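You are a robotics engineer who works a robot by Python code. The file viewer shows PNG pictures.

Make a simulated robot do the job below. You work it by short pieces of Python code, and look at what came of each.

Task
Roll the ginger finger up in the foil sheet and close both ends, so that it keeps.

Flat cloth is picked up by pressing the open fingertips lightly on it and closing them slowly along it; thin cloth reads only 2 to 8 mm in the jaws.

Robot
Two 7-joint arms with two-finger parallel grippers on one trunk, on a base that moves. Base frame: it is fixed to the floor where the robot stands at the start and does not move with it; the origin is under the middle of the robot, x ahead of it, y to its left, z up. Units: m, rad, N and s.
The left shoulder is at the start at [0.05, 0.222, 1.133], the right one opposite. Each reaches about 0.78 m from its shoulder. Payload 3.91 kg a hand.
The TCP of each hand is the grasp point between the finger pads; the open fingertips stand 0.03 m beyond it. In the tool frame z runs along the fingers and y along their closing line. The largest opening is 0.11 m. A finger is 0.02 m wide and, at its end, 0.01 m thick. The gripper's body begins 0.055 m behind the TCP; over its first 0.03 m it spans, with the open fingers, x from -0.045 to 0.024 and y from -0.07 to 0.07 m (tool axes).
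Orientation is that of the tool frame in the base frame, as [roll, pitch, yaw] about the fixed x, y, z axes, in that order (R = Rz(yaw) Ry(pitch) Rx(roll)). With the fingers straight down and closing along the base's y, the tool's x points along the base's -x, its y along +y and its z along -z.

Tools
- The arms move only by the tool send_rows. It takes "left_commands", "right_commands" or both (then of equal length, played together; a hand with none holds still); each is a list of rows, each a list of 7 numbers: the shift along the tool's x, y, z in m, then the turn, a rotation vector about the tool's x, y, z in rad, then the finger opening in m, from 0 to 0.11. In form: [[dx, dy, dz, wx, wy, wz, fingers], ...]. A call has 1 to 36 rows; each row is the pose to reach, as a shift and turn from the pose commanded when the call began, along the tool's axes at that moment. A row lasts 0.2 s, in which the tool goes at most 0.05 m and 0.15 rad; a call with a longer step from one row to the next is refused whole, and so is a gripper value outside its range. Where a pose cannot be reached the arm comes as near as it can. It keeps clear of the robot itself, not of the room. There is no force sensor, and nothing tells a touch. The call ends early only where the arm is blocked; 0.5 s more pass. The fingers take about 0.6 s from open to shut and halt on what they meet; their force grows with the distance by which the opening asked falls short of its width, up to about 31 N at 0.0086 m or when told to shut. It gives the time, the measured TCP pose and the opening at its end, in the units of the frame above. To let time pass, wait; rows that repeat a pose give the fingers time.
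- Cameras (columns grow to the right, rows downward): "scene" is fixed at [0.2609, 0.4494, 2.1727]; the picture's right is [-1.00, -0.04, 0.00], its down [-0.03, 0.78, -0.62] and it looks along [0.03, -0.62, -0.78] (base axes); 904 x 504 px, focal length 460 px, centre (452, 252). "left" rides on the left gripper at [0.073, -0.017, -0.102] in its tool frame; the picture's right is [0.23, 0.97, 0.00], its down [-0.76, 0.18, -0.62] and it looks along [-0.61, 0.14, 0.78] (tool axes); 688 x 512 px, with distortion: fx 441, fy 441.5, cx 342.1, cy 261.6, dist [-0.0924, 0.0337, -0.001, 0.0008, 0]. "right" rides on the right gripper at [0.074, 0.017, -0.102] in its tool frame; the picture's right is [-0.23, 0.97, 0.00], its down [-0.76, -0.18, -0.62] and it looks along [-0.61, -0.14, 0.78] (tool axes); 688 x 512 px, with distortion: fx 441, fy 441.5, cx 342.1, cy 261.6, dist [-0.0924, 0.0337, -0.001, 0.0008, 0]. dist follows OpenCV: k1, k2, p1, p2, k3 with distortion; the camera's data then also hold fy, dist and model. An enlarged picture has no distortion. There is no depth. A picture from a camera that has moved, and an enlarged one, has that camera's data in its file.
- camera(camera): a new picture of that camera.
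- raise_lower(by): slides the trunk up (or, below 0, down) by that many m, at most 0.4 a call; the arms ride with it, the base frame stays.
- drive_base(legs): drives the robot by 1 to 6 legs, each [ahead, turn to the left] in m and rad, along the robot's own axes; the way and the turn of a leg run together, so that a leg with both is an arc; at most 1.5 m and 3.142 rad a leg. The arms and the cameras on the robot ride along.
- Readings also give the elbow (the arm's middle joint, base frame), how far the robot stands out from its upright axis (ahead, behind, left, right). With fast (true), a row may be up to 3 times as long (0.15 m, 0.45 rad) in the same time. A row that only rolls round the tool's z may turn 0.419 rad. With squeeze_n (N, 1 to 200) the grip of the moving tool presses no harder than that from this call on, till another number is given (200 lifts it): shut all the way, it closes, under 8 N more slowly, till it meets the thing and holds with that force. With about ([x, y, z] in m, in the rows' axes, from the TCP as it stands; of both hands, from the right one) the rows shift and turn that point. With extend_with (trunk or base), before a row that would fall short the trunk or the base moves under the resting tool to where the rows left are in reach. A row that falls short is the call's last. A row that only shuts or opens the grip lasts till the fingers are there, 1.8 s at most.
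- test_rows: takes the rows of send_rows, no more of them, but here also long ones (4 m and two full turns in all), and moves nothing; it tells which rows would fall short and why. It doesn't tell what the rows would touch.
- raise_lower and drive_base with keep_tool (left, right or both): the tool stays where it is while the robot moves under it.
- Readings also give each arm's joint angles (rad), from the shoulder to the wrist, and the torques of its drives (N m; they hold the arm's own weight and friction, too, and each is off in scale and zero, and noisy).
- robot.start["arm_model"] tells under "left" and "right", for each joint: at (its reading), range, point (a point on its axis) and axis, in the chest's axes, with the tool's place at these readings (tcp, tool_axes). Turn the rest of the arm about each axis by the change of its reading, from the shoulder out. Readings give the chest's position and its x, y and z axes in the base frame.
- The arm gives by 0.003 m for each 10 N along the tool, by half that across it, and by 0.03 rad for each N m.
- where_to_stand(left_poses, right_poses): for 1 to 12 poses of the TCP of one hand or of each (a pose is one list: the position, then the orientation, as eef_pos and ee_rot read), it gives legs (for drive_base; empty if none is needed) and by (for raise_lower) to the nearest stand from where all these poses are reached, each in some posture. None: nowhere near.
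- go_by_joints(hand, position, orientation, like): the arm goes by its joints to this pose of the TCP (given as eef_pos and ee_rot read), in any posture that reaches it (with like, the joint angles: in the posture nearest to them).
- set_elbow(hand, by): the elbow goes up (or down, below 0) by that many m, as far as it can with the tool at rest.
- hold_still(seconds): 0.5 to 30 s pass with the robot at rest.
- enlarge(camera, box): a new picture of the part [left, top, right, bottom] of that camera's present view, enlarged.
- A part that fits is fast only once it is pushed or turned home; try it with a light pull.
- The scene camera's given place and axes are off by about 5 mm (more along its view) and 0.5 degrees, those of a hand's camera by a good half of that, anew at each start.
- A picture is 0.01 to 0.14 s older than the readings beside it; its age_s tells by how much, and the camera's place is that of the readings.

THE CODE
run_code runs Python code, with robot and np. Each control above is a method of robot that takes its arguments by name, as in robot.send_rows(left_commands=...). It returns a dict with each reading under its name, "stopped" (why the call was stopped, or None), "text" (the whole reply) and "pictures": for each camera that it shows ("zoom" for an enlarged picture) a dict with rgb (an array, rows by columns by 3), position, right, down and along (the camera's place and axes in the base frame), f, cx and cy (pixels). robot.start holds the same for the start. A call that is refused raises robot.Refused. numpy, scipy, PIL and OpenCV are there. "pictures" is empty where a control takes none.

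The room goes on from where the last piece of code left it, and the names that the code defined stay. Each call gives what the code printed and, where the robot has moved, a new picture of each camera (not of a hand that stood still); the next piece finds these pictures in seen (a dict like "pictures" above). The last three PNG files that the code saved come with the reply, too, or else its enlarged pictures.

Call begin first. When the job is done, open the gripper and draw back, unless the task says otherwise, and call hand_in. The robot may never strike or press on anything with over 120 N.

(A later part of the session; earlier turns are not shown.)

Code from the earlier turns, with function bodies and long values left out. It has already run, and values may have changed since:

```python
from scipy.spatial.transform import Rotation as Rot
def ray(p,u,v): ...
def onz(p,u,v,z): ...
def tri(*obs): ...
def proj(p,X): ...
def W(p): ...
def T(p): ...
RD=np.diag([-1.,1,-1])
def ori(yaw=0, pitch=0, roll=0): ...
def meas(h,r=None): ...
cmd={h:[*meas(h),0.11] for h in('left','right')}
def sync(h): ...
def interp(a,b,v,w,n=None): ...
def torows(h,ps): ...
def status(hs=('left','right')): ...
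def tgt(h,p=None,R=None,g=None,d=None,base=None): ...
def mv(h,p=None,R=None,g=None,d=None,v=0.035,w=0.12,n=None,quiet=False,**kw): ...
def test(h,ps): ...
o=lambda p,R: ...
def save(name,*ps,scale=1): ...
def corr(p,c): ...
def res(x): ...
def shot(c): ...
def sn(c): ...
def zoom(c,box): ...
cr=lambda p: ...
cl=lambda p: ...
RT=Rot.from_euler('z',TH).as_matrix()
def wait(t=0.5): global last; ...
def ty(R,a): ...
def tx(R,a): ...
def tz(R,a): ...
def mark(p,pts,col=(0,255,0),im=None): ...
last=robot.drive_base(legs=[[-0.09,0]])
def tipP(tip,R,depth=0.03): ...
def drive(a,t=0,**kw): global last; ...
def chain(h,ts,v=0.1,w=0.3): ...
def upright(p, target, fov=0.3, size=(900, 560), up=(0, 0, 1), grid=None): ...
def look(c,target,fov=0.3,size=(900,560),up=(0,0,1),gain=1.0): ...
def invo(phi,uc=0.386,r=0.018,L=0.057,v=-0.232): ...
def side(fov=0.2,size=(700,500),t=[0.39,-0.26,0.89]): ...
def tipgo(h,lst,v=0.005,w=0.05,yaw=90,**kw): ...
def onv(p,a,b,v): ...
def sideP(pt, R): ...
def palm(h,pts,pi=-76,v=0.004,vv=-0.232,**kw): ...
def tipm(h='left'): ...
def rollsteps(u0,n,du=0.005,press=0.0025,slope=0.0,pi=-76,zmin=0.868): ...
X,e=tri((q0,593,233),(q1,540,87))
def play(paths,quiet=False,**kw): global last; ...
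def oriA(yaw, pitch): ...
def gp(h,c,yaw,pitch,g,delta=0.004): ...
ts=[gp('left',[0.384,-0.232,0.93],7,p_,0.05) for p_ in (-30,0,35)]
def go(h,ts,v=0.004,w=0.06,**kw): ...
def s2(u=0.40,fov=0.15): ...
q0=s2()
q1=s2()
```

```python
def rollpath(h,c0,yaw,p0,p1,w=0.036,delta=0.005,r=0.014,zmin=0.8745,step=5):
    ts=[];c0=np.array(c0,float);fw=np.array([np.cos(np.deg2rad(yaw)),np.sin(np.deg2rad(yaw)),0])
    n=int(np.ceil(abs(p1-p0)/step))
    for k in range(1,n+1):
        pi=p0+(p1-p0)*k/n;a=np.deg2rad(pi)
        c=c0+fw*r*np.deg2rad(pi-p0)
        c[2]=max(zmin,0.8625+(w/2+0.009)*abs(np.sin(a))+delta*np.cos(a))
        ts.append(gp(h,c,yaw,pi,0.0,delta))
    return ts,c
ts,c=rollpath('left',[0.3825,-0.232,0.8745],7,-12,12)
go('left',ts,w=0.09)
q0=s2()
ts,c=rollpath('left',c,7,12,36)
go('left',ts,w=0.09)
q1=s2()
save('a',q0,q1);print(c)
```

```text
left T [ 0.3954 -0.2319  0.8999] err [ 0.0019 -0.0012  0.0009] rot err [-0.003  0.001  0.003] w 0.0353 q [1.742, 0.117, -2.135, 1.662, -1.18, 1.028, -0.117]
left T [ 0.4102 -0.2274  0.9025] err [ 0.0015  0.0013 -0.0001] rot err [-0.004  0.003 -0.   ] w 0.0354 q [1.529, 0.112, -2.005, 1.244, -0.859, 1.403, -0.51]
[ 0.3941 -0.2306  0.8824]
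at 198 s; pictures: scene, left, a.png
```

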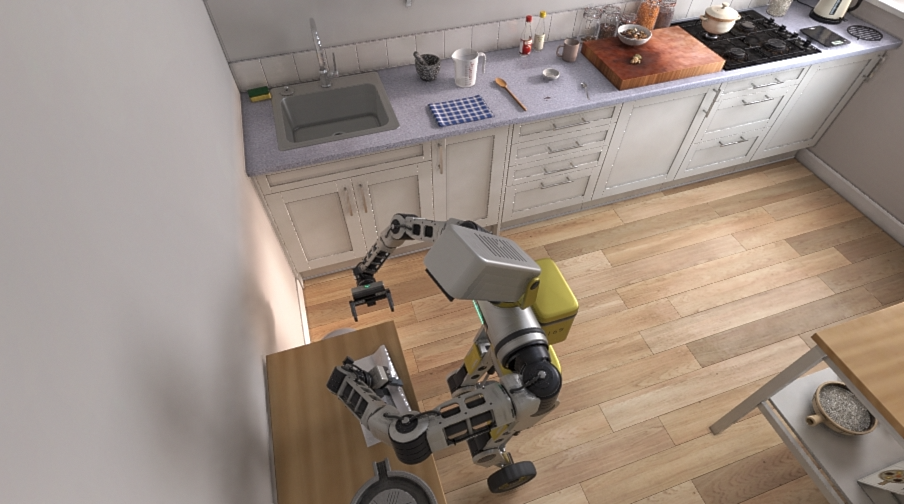

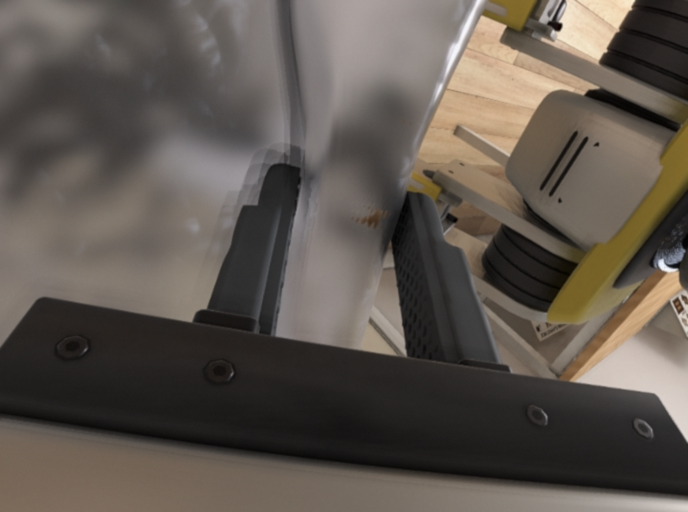

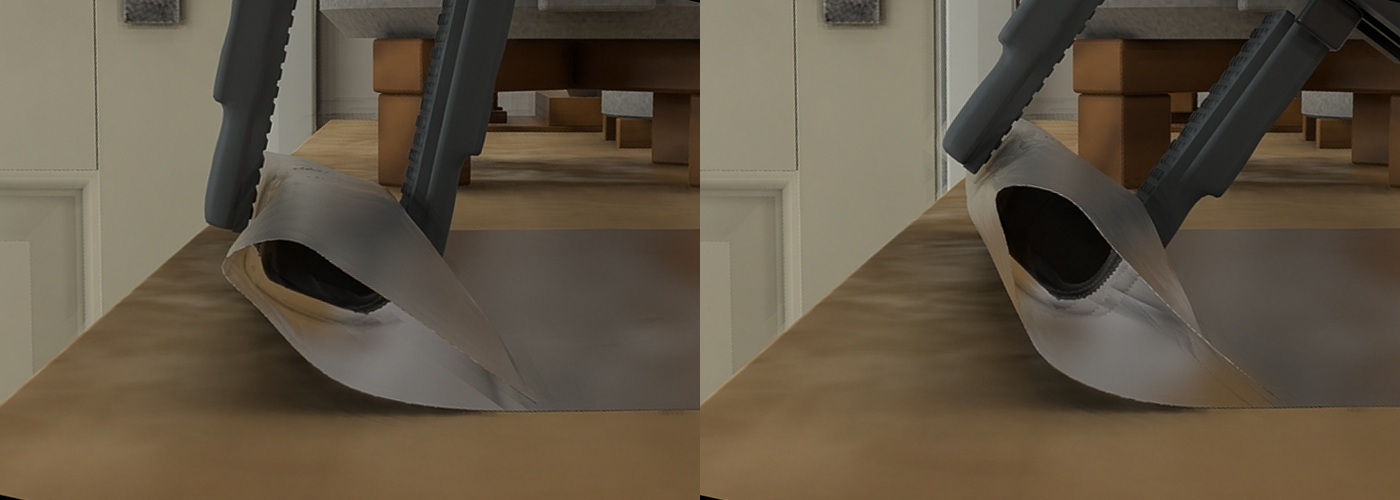

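```python
ts=[gp('left',[0.394,-0.2306,0.884+0.0004*(p_-36)],7,p_,0.0,0.005) for p_ in range(42,91,6)]
test('left',chain('left',ts))
print(list(range(42,91,6)))
q0=side(0.09,(900,600),[0.405,-0.36,0.88])
q1=look('scene',[0.42,-0.2,0.87],0.36,(700,600),up=(1,0,0))
save('a',q0,q1)
```

```text
left hand would fall short: row 6, 7, 8, 9 (row 6: joint 6 at its end (1 is at the shoulder); short by 0.001 m and 0.087 rad; no clear posture reaches the last pose from here; it does with the base 0.1 m ahead and 0.0 to the left; with extend_with the robot looks for a place from which the rows are in reach)
[42, 48, 54, 60, 66, 72, 78, 84, 90]
at 198 s; pictures: scene, a.png
```

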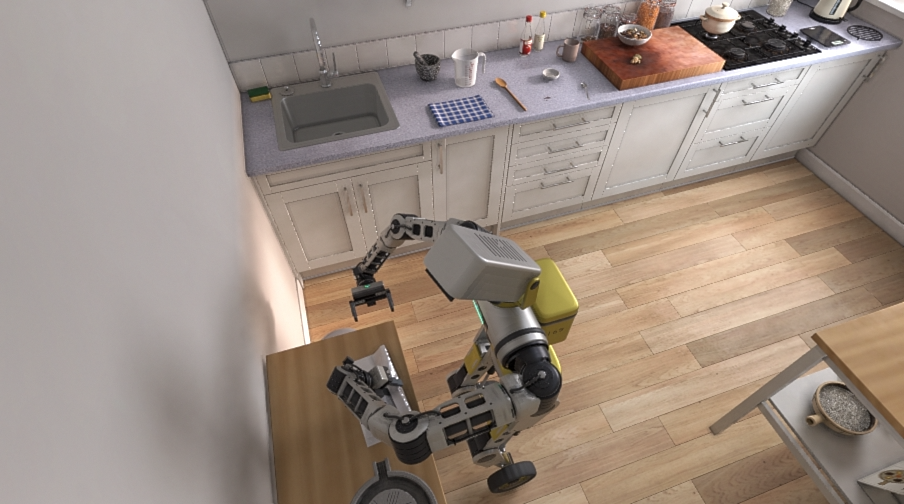

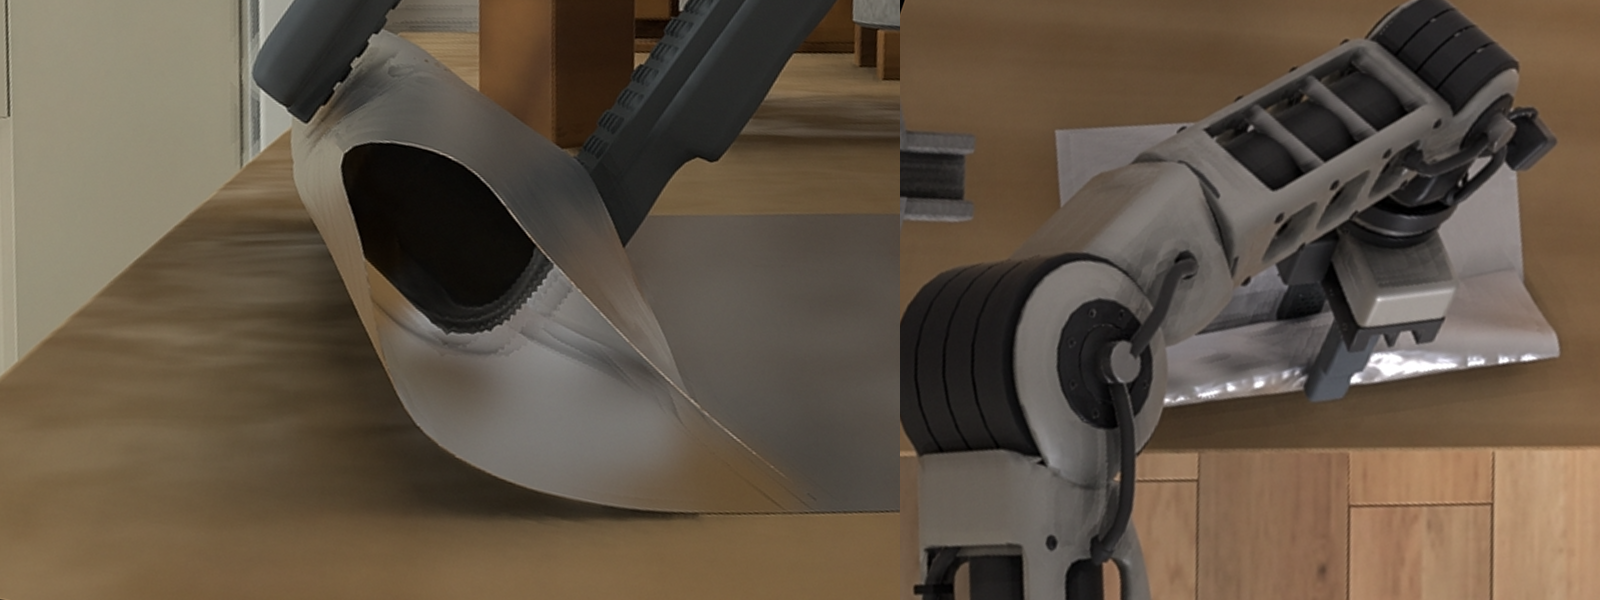

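```python
ts=[gp('left',[0.394,-0.2306,z_],7,p_,0.0,0.005) for p_,z_ in [(38,0.889),(42,0.895),(48,0.899)]]
go('left',ts,w=0.07,v=0.003)
q0=s2()
ts=[gp('left',[0.394,-0.2306,z_],7,p_,0.0,0.005) for p_,z_ in [(55,0.902),(63,0.904)]]
go('left',ts,w=0.07,v=0.003)
q1=s2()
save('a',q0,q1)
```

```text
left T [ 0.4124 -0.228   0.9163] err [-0.0001  0.0004  0.0006] rot err [-0.003 -0.002  0.001] w 0.0354 q [1.457, 0.059, -1.957, 1.028, -0.737, 1.623, -0.606]
left T [ 0.4185 -0.2286  0.9156] err [ 0.0023 -0.0007  0.0003] rot err [-0.     0.001  0.001] w 0.0354 q [1.318, -0.079, -1.93, 0.637, -0.639, 1.93, -0.724]
at 201 s; pictures: scene, left, a.png
```

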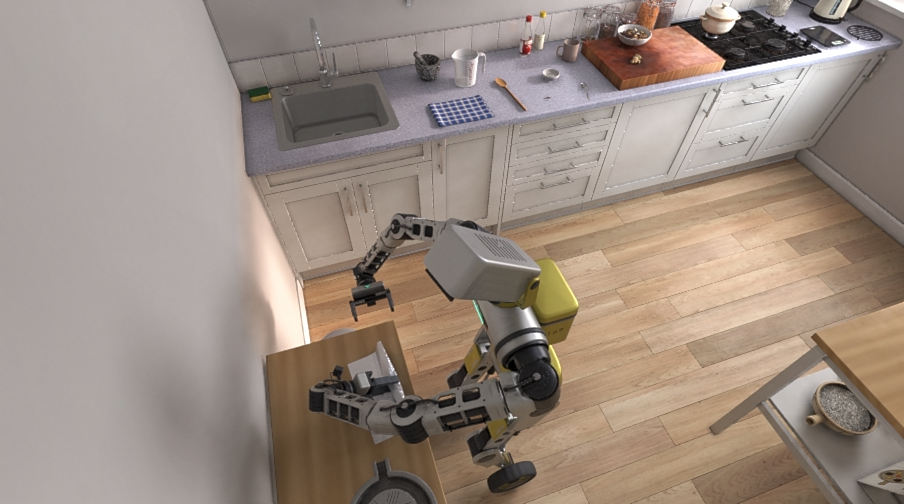

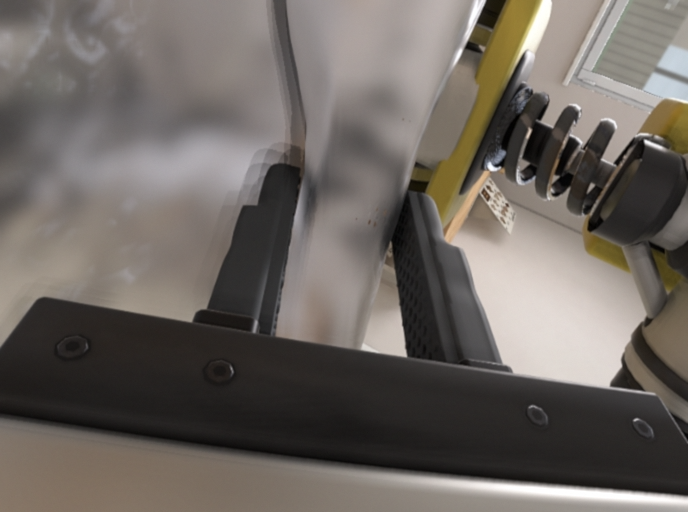

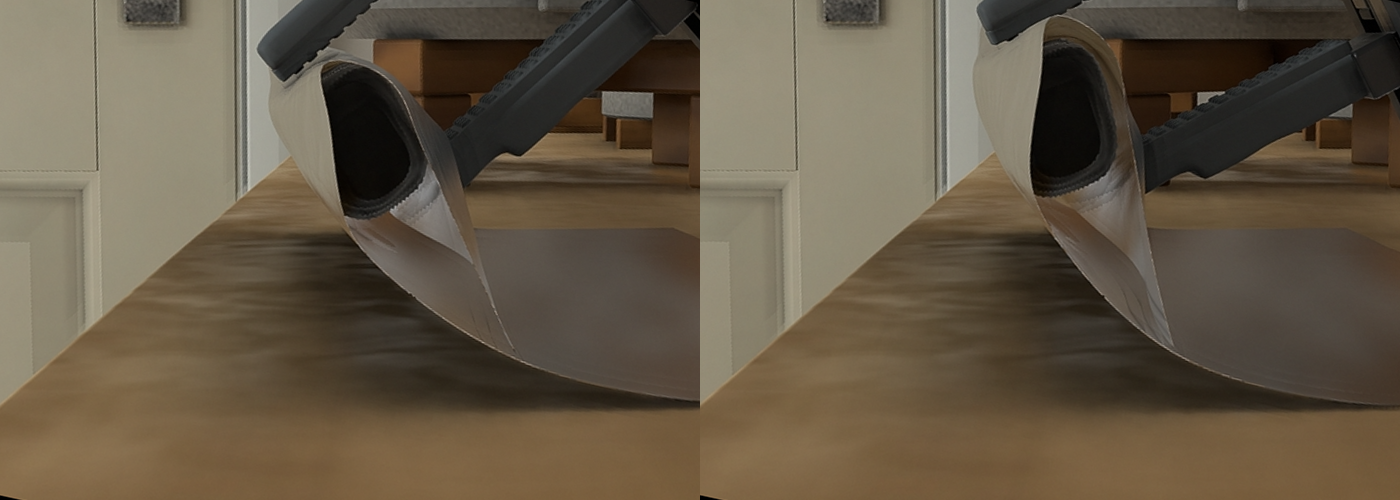

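```python
ts=[gp('left',[0.390,-0.225,0.904],0,62,0.0,0.005)]
go('left',ts,w=0.025,v=0.002)
q0=side(0.15,(800,600),[0.40,-0.28,0.895])
im=mark(q0,[[0.39,-0.225,0.904],[0.39,-0.28,0.904]])
q1=look('scene',[0.42,-0.22,0.87],0.36,(700,600),up=(1,0,0))
save('a',im,q1)
```

```text
left T [ 0.4138 -0.2252  0.9182] err [ 0.0017 -0.0002  0.0025] rot err [-0.004  0.005  0.001] w 0.0354 q [1.321, -0.131, -1.955, 0.595, -0.693, 1.998, -0.812]
at 202 s; pictures: scene, left, a.png
```

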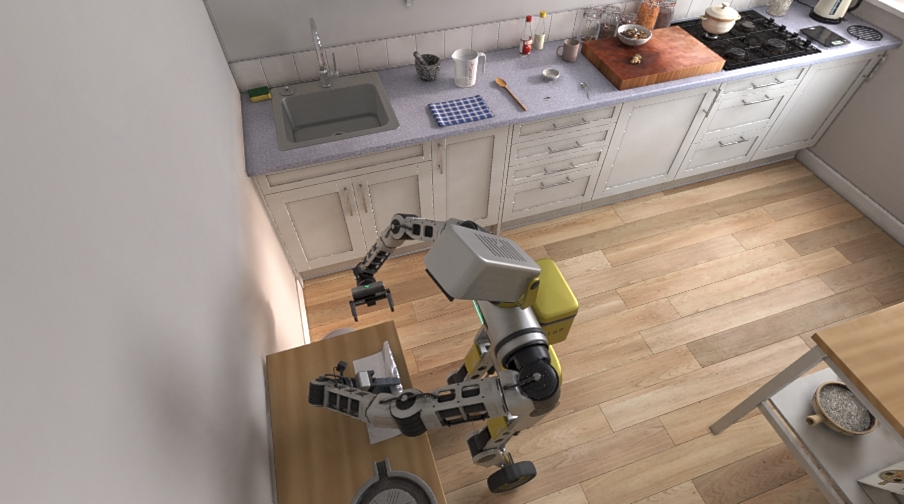

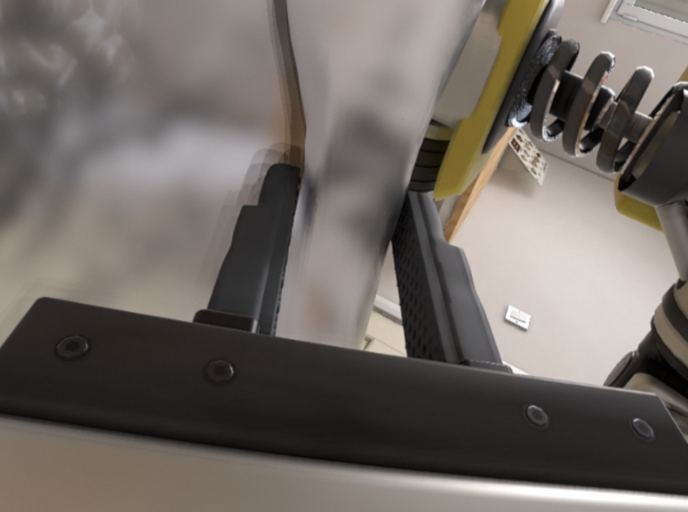

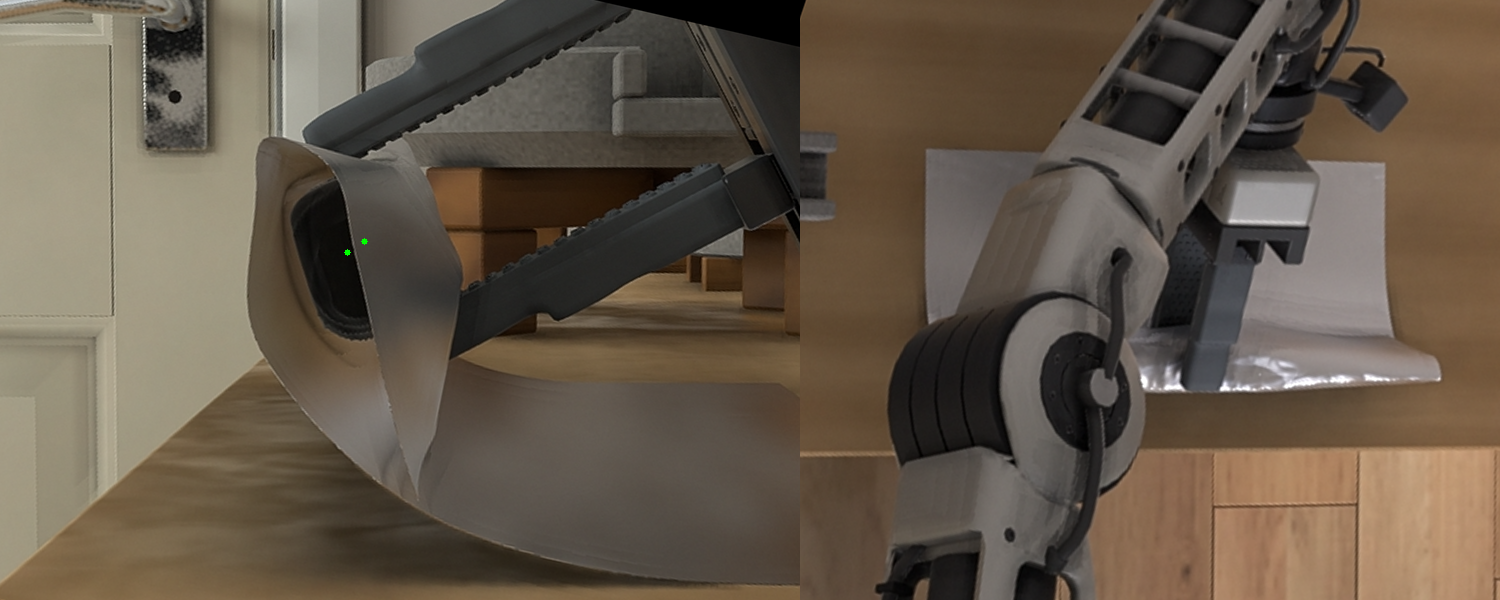

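```python
def oriH(h,yaw,pitch):
    return RT@Rot.from_euler('z',yaw,degrees=True).as_matrix()@Rot.from_euler('y',pitch,degrees=True).as_matrix()@Rot.from_euler('z',90 if h=='left' else -90,degrees=True).as_matrix()@RD
def gp(h,c,yaw,pitch,g,delta=0.004):
    R=oriH(h,yaw,pitch);return tgt(h,tipP(c,R,0.03-delta),R,g)
C=np.array([0.392,-0.258,0.903])
ts=[tgt('right',[0.36,-0.51,1.0],ori(-90,0,65),0.056),tgt('right',[0.31,-0.38,1.04],ori(-90,-15,20),0.056),gp('right',C,0,-20,0.056,-0.075),gp('right',C,0,-20,0.056,-0.035)]
print([len(chain('right',ts[:i+1])) for i in range(len(ts)+0)])
test('right',chain('right',ts+[gp('right',C,0,-20,0.056,0.008)]))
```

```text
[3, 6, 8, 9]
right hand would fall short: row 6, 7, 8, 9, 10 (row 6: joint 4 at its end (1 is at the shoulder); short by 0.045 m and 0.262 rad; another posture of the arm reaches the last pose; with extend_with the robot looks for a place from which the rows are in reach)
at 202 s; pictures: scene
```

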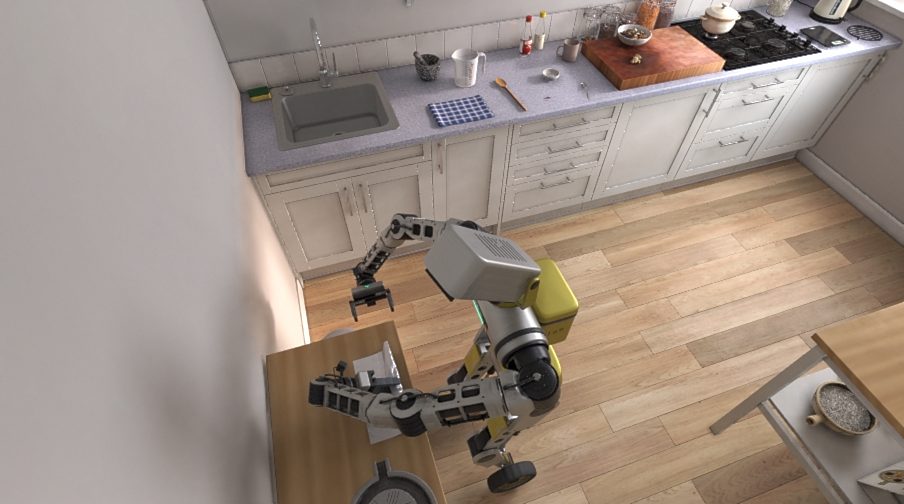

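```python
ts=[tgt('right',[0.40,-0.50,0.98],ori(-90,0,65),0.056),tgt('right',[0.39,-0.39,1.0],ori(-90,0,20),0.056),tgt('right',[0.37,-0.31,1.0],ori(-90,-12,3),0.056),gp('right',C,0,-20,0.056,-0.06),gp('right',C,0,-20,0.056,-0.035)]
print([len(chain('right',ts[:i+1])) for i in range(len(ts)+0)])
test('right',chain('right',ts+[gp('right',C,0,-20,0.056,0.008)]))
```

```text
[3, 6, 8, 9, 10]
every row is in reach
at 202 s; pictures: scene
```

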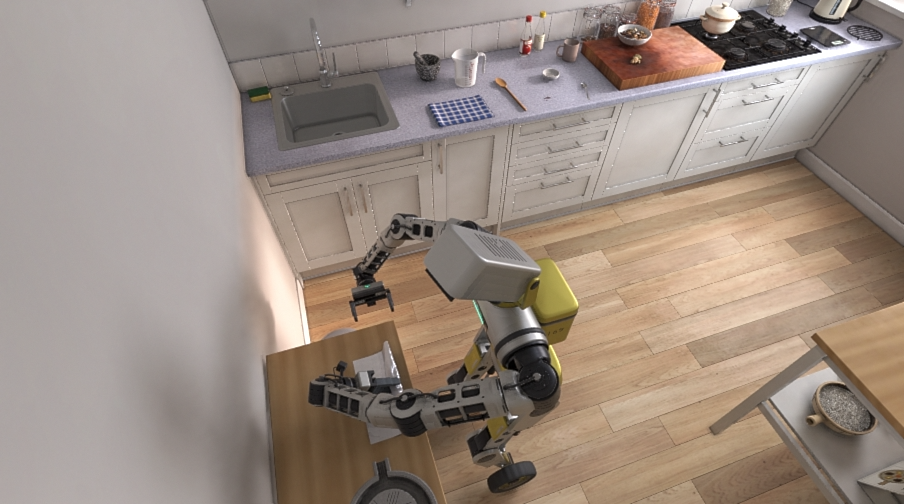

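```python
go('right',ts,v=0.025,w=0.12)
p=shot('right')
save('a',mark(p,[C,C+[0,0.033,0],C+[0,-0.025,0]]))
```

```text
right T [ 0.3682 -0.2581  0.9657] err [-0.0016 -0.0001  0.0016] rot err [ 0.001 -0.001  0.003] w 0.0558 q [1.888, 0.271, -2.033, 2.26, -1.911, 1.232, 0.478]
at 208 s; pictures: scene, right, a.png
```

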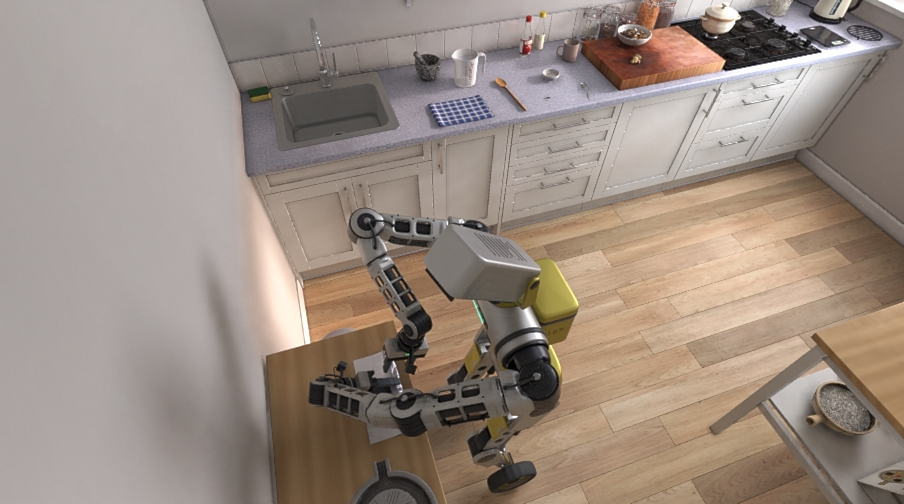

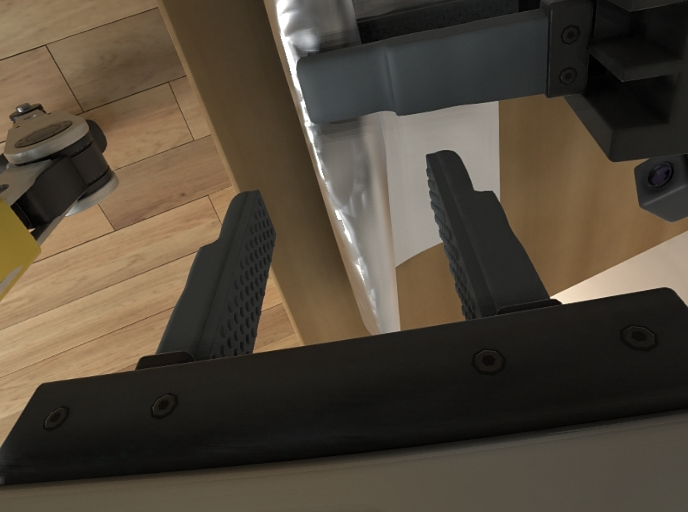

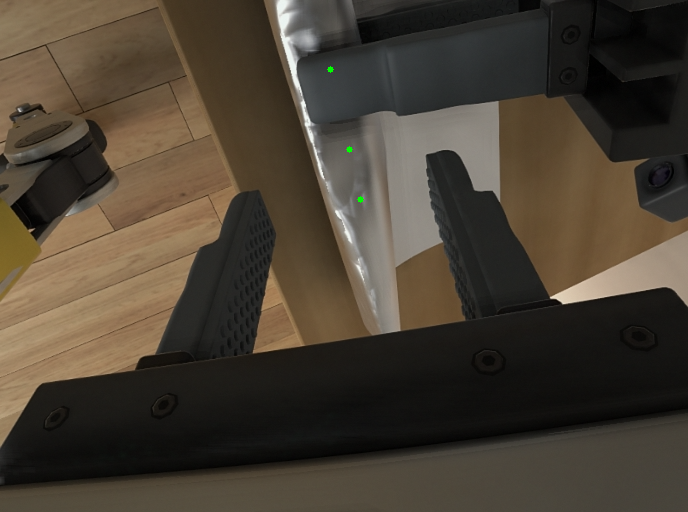

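```python
C=np.array([0.392,-0.252,0.903])
go('right',[gp('right',C,0,-20,0.052,-0.03),gp('right',C,0,-20,0.052,0.008)],v=0.005)
a=shot('right');b=shot('left')
mv('right',g=0.034,n=4,squeeze_n=12)
mv('right',g=0.0,n=1)
mv('right',n=3)
save('a',a,b)
```

```text
right T [ 0.3835 -0.2524  0.9254] err [-0.001  -0.0004  0.0017] rot err [ 0.001 -0.001  0.003] w 0.052 q [1.798, 0.22, -2.117, 2.161, -2.019, 1.176, 0.485]
right T [ 0.3836 -0.2524  0.9253] err [-0.0009 -0.0004  0.0016] rot err [ 0.001 -0.001  0.003] w 0.0358 q [1.798, 0.222, -2.117, 2.161, -2.019, 1.176, 0.483]
right T [ 0.3832 -0.2523  0.9254] err [-0.0013 -0.0003  0.0017] rot err [ 0.    -0.002  0.003] w 0.0271 q [1.798, 0.22, -2.117, 2.161, -2.019, 1.178, 0.487]
right T [ 0.3835 -0.2524  0.9253] err [-0.001  -0.0004  0.0016] rot err [ 0.    -0.002  0.003] w 0.0271 q [1.798, 0.22, -2.117, 2.161, -2.019, 1.178, 0.485]
at 213 s; pictures: scene, right, a.png
```

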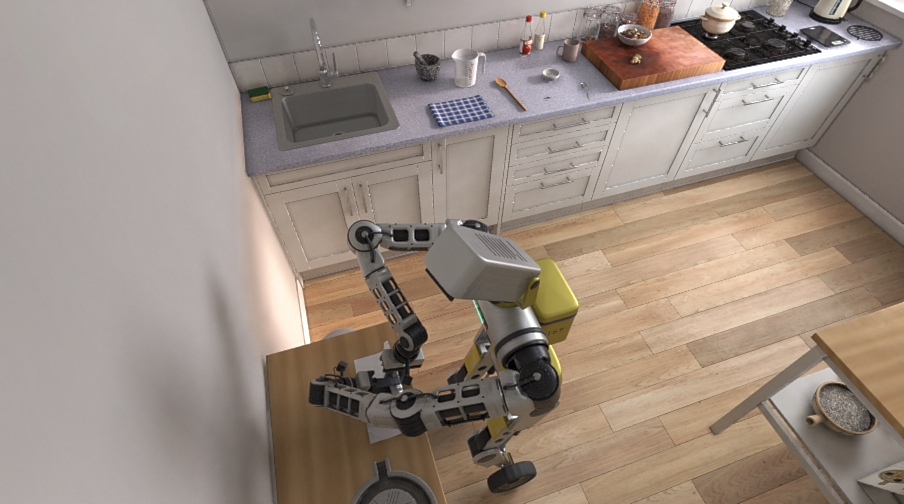

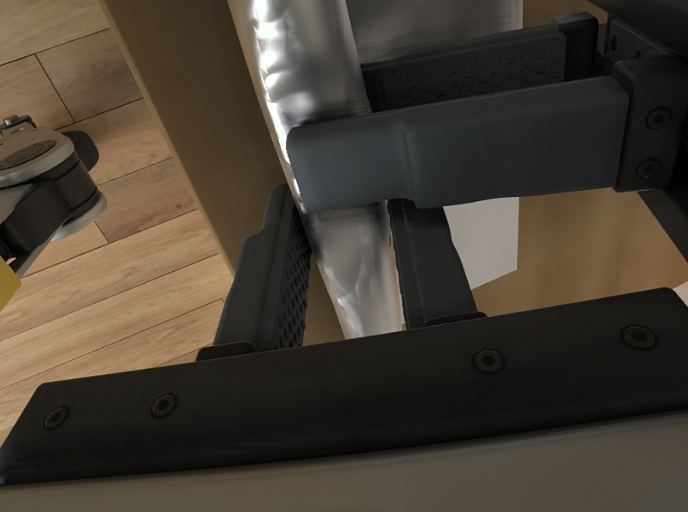

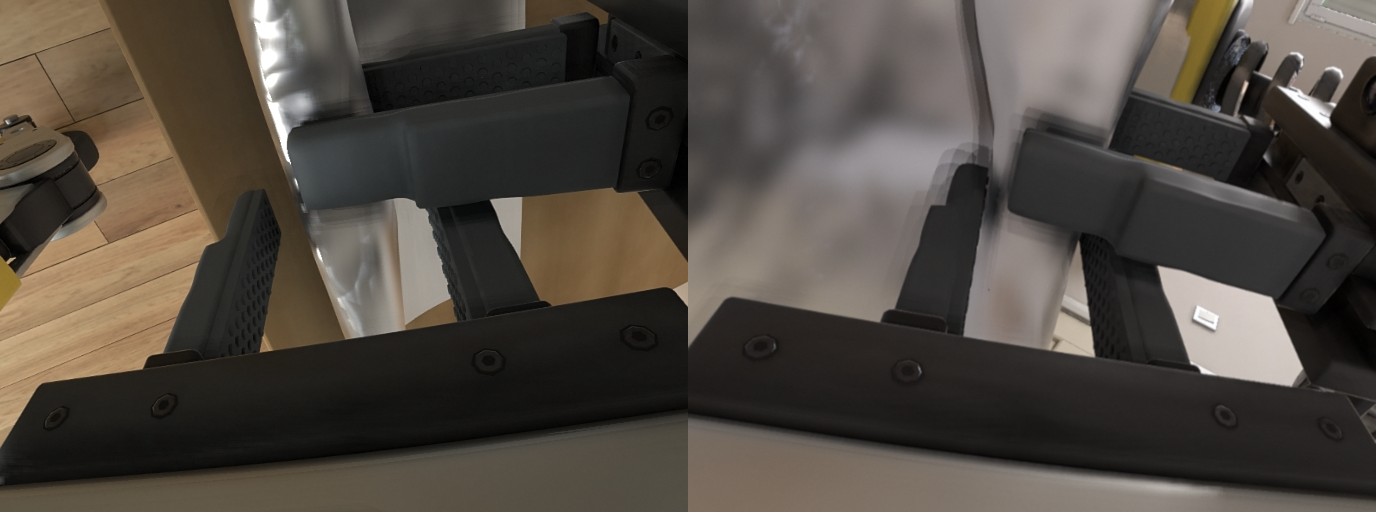

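```python
mv('left',g=0.037,n=1)
mv('left',g=0.052,n=4)
ts=[gp('left',[0.402,-0.218,0.910],0,54,0.054,0.005),gp('left',[0.42,-0.212,0.921],0,45,0.056,0.005),gp('left',[0.445,-0.19,0.96],0,30,0.056,0.005)]
go('left',ts,v=0.006,w=0.06)
a=shot('right')
ts=[tgt('left',[0.47,-0.08,1.04],ori(90,10)),tgt('left',[0.42,-0.03,1.07],ori(0,0,-30))]
test('left',chain('left',ts))
save('a',a)
```

```text
left T [ 0.4135 -0.2253  0.9181] err [ 0.0014 -0.0003  0.0024] rot err [-0.004 -0.001  0.002] w 0.0376 q [1.323, -0.126, -1.953, 0.607, -0.695, 1.988, -0.808]
left T [ 0.4136 -0.2252  0.918 ] err [ 0.0015 -0.0002  0.0023] rot err [-0.004 -0.001  0.002] w 0.052 q [1.321, -0.126, -1.953, 0.606, -0.695, 1.988, -0.81]
left T [ 0.4611 -0.1904  0.9812] err [ 0.0036 -0.0004 -0.0005] rot err [ 0.     0.001 -0.001] w 0.0563 q [1.693, 0.166, -1.96, 1.216, -0.888, 1.578, -0.644]
every row is in reach
at 219 s; pictures: scene, left, a.png
```

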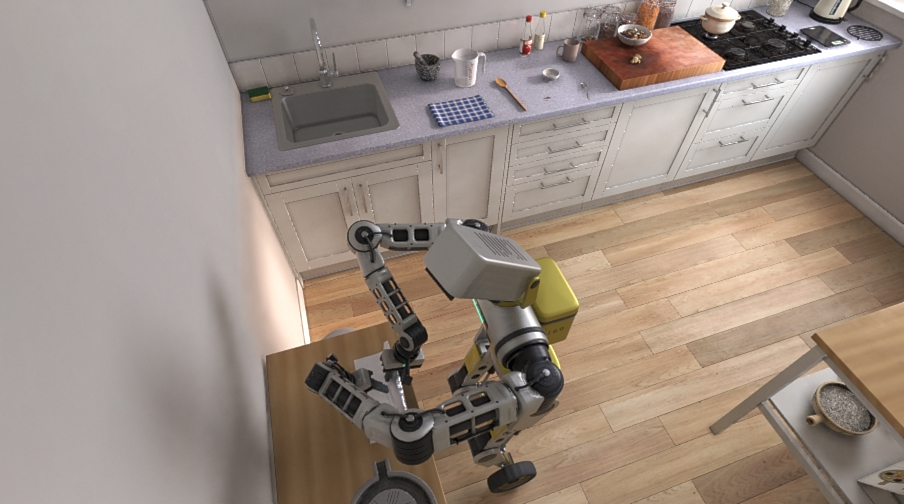

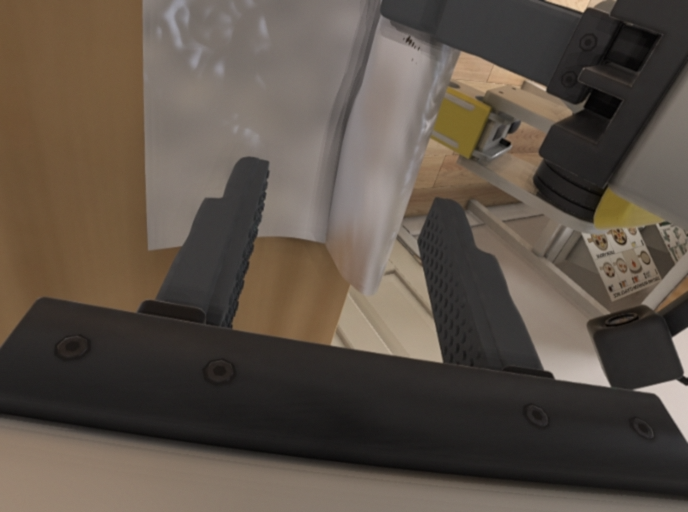

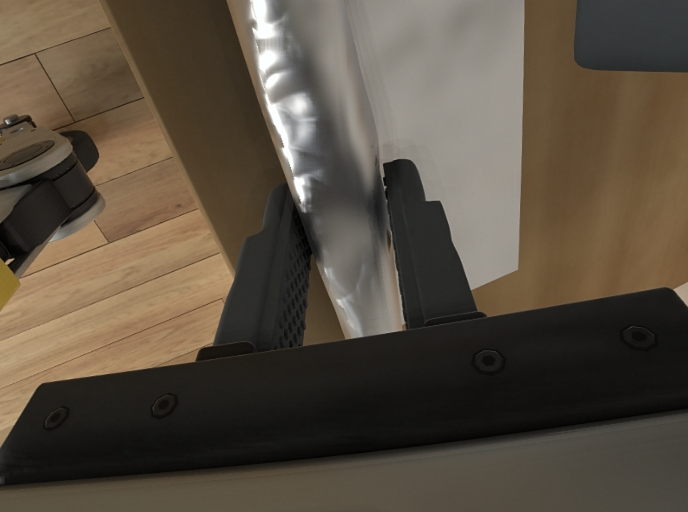

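```python
def rz(R,a): return Rot.from_euler('z',a,degrees=True).as_matrix()@R
LOBS=[([0.44,-0.10,1.03],ori(90,10)),([0.36,-0.06,1.03],rz(ori(90,0,-35),10)),([0.30,-0.03,0.98],rz(ori(90,0,-70),22)),([0.285,-0.02,0.905],rz(ori(90,0,-100),24))]
ts=[tgt('left',p_,R_,0.056) for p_,R_ in LOBS]
print([len(chain('left',ts[:i+1])) for i in range(len(ts)+0)])
test('left',chain('left',ts))
```

```text
[2, 5, 8, 10]
left hand would fall short: row 10 (row 10: joint 3, 7 at its end (1 is at the shoulder); short by 0.036 m and 0.244 rad; another posture of the arm reaches the last pose; with extend_with the robot looks for a place from which the rows are in reach)
at 219 s; pictures: scene
```

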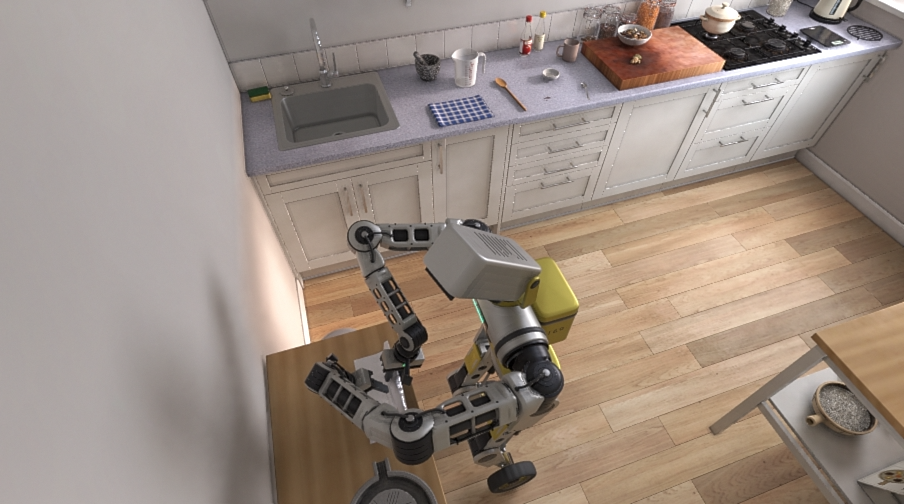

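```python
LOBS=[([0.44,-0.10,1.03],ori(90,10)),([0.37,-0.06,1.03],rz(ori(90,0,-35),8)),([0.32,-0.04,0.98],rz(ori(90,0,-70),18)),([0.31,-0.04,0.935],rz(ori(90,0,-85),20))]
ts=[tgt('left',p_,R_,0.056) for p_,R_ in LOBS]
test('left',chain('left',ts))
go('left',ts[:3],v=0.025,w=0.12)
```

```text
every row is in reach
left T [ 0.3191 -0.041   0.9791] err [-0.0009 -0.001  -0.0009] rot err [ 0.002 -0.005 -0.003] w 0.0563 q [1.639, 1.679, -2.33, 2.344, -0.353, 0.433, -1.937]
at 223 s; pictures: scene, left
```

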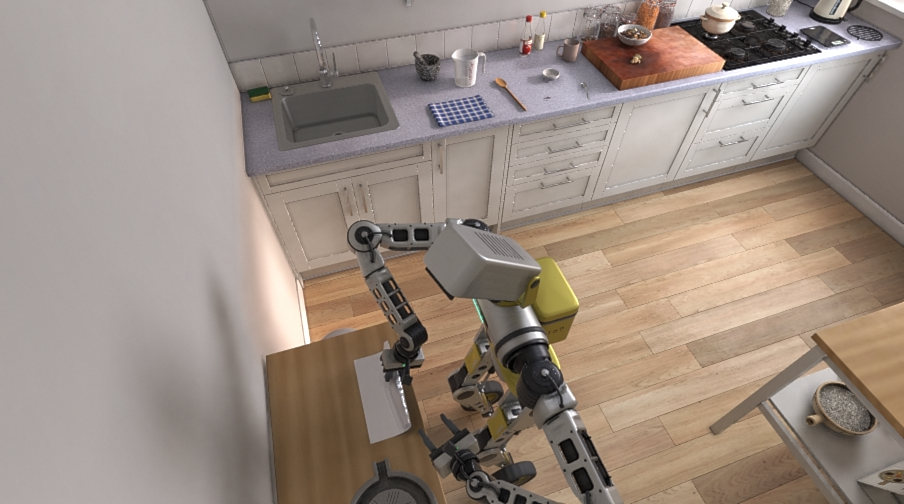

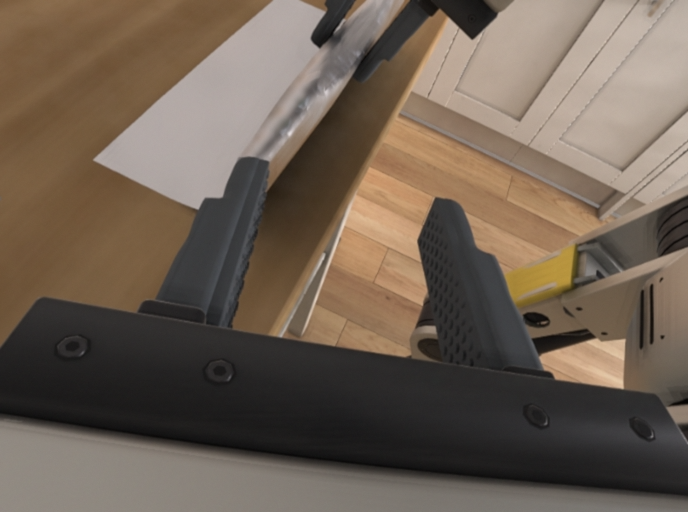

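```python
mv('left',p=[0.305,-0.045,0.935],R=rz(ori(90,0,-85),20),g=0.11,v=0.015)
def s3(fov=0.2): return look('left',[0.40,-0.15,0.89],fov,(700,560))
q0=s3()
def turn(h,c,p0,p1,delta=0.008,yaw=0,c1=None,step=5):
    n=int(np.ceil(abs(p1-p0)/step));c=np.array(c,float);c1=c if c1 is None else np.array(c1,float)
    return [gp(h,c+(c1-c)*k/n,yaw,p0+(p1-p0)*k/n,0.0,delta) for k in range(1,n+1)]
test('right',turn('right',C,-20,70))
go('right',turn('right',C,-20,20),v=0.006,w=0.09)
q1=s3()
save('a',q0,q1)
```

```text
left T [ 0.3067 -0.0436  0.936 ] err [0.0017 0.0014 0.001 ] rot err [-0.001 -0.003  0.002] w 0.1098 q [1.438, 1.456, -2.499, 2.162, 0.552, 0.724, -2.99]
every row is in reach
right T [ 0.4002 -0.2519  0.9234] err [ 0.0007  0.0001 -0.0003] rot err [ 0.    -0.001  0.003] w 0.0269 q [1.63, 0.284, -1.936, 1.641, -1.187, 1.321, -0.344]
at 227 s; pictures: scene, right, left, a.png
```

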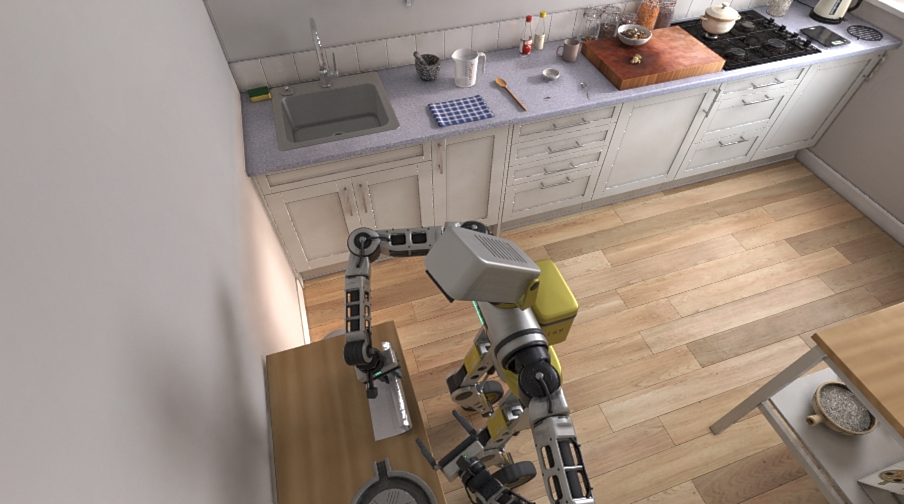

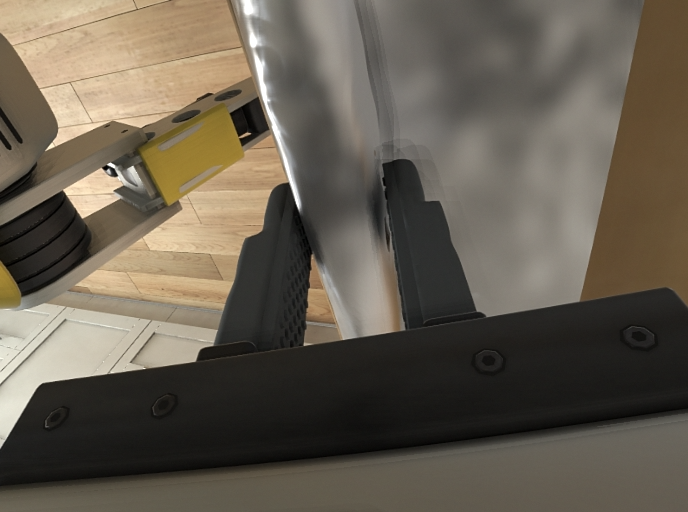

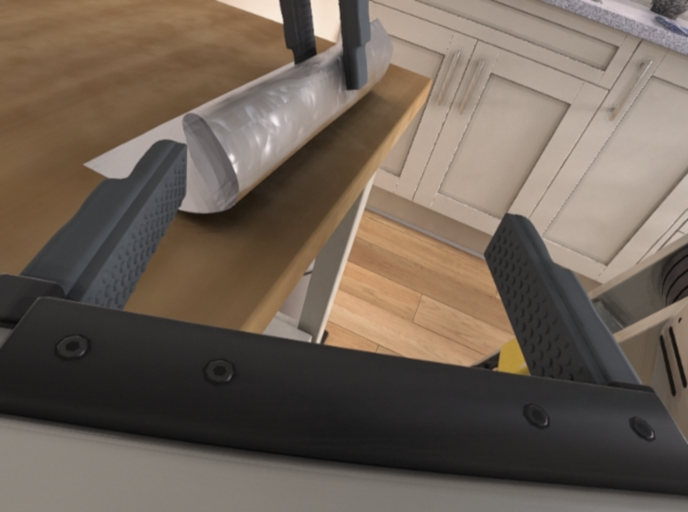

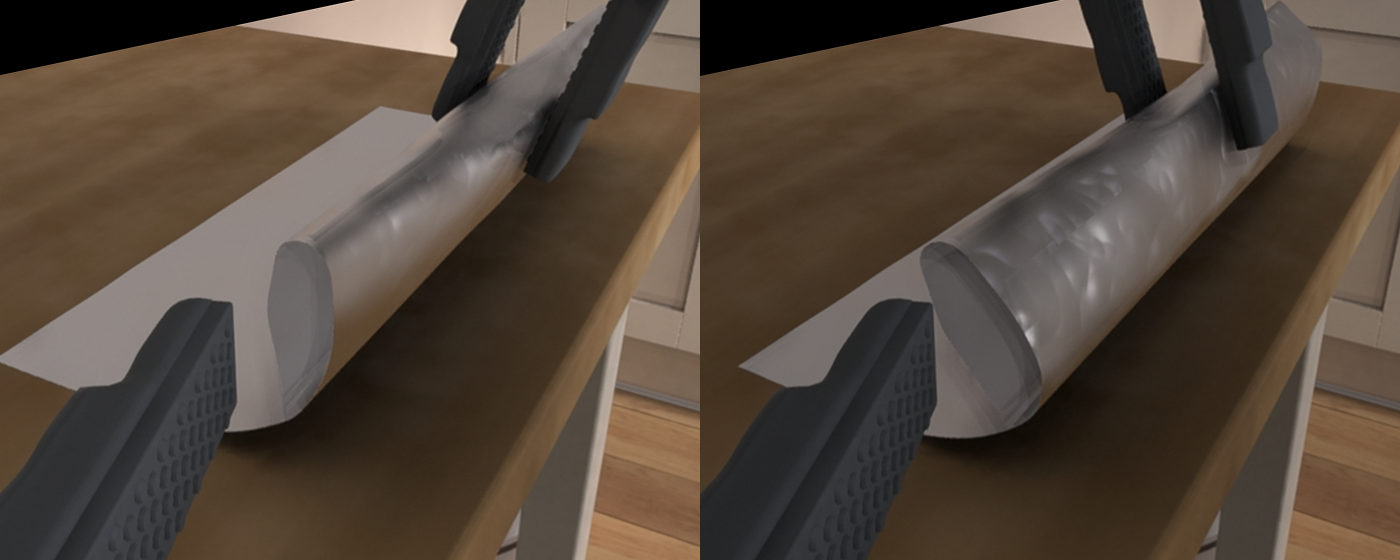

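```python
go('right',turn('right',C,20,45),v=0.006,w=0.09)
q0=s3()
go('right',turn('right',C,45,66),v=0.006,w=0.09)
q1=s3()
save('a',q0,q1)
q2=look('scene',[0.42,-0.22,0.88],0.36,(900,600),up=(1,0,0));save('b',q2)
```

```text
right T [ 0.4065 -0.2515  0.9202] err [-0.0011  0.0005  0.0016] rot err [0.003 0.004 0.003] w 0.0268 q [1.456, 0.161, -1.878, 1.178, -0.895, 1.679, -0.63]
right T [ 0.4114 -0.2537  0.9122] err [-0.0007 -0.0017  0.0003] rot err [ 0.005  0.001 -0.001] w 0.0267 q [1.358, -0.07, -2.098, 0.661, -0.565, 2.011, -0.878]
at 229 s; pictures: scene, right, a.png, b.png
```

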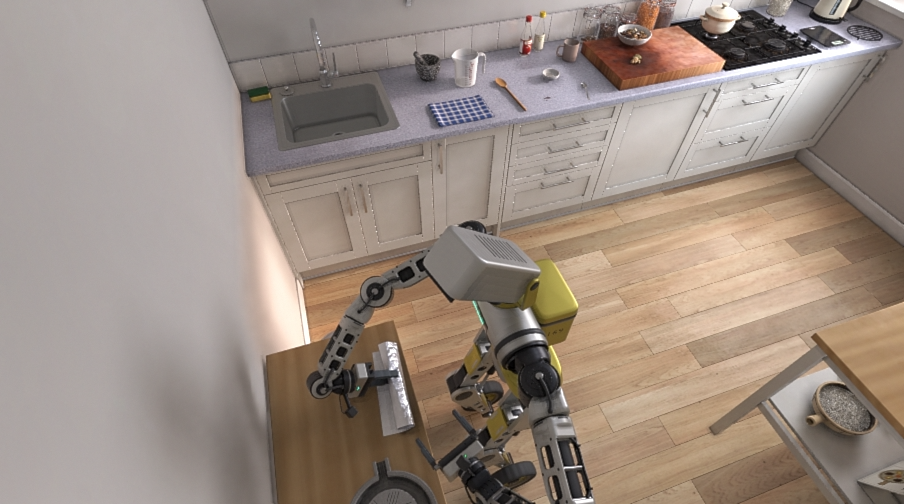

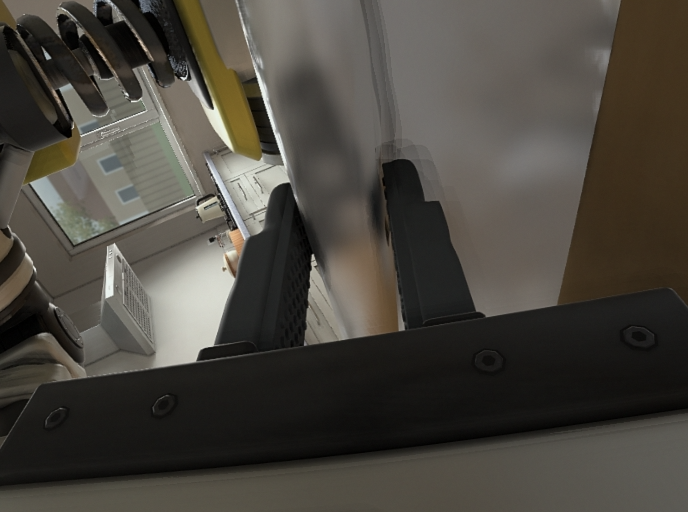

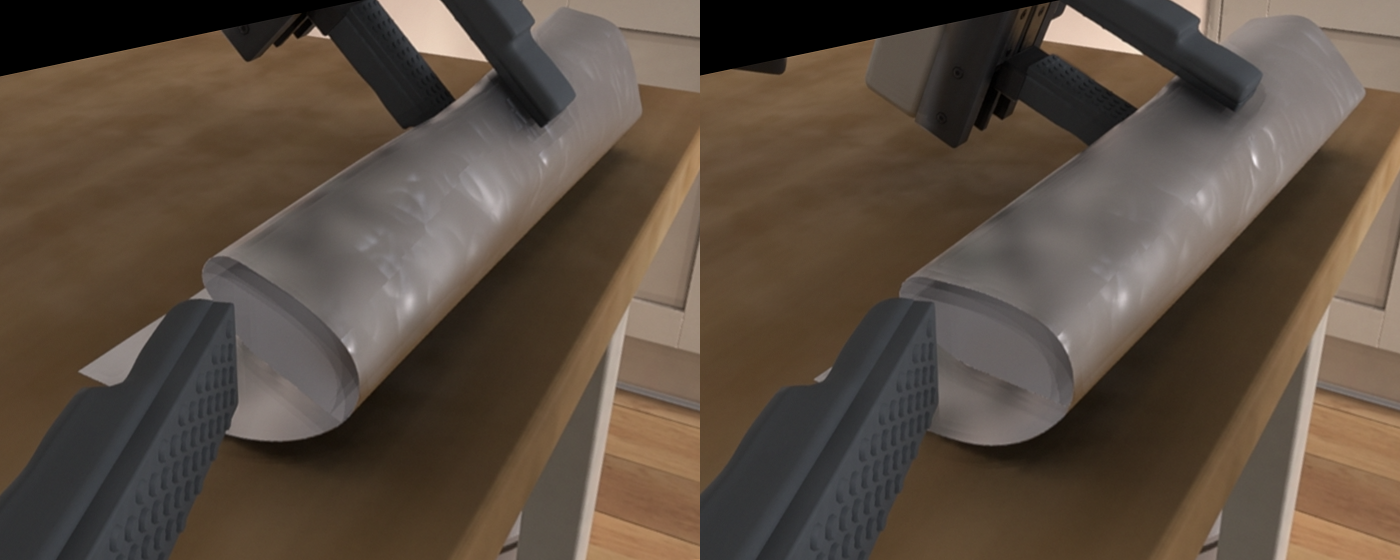

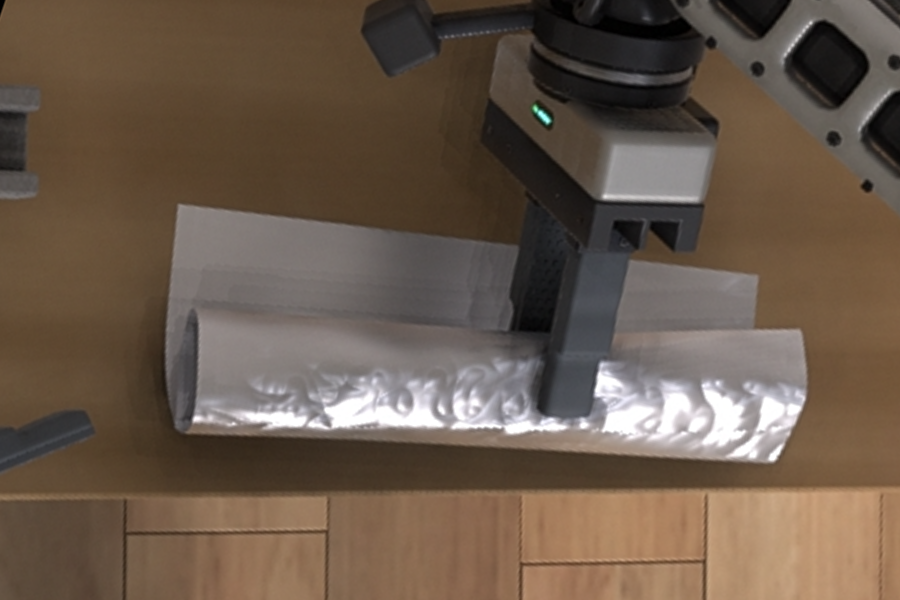

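```python
CL=np.array([0.392,-0.220,0.902])
ts=[tgt('left',LOBS[2][0],LOBS[2][1],0.066),tgt('left',[0.37,-0.07,1.02],rz(ori(90,0,-30),5),0.066),tgt('left',[0.37,-0.16,1.0],ori(90,-12,-3),0.066),gp('left',CL,0,-24,0.066,-0.06),gp('left',CL,0,-24,0.066,-0.035)]
test('left',chain('left',ts+[gp('left',CL,0,-24,0.066,0.008)]))
go('left',ts,v=0.025,w=0.12)
a=shot('left');b=shot('right')
save('a',mark(a,[CL,CL+[0,0.04,0],CL+[0,-0.03,0]]),mark(b,[CL,CL+[0,0.04,0],CL+[0,-0.03,0]]))
```

```text
every row is in reach
left T [ 0.3658 -0.2195  0.9596] err [ 0.0002  0.0005 -0.0018] rot err [ 0.002 -0.004  0.002] w 0.0665 q [1.651, 0.202, -1.852, 2.204, -2.046, 1.506, 0.501]
at 234 s; pictures: scene, left, a.png
```

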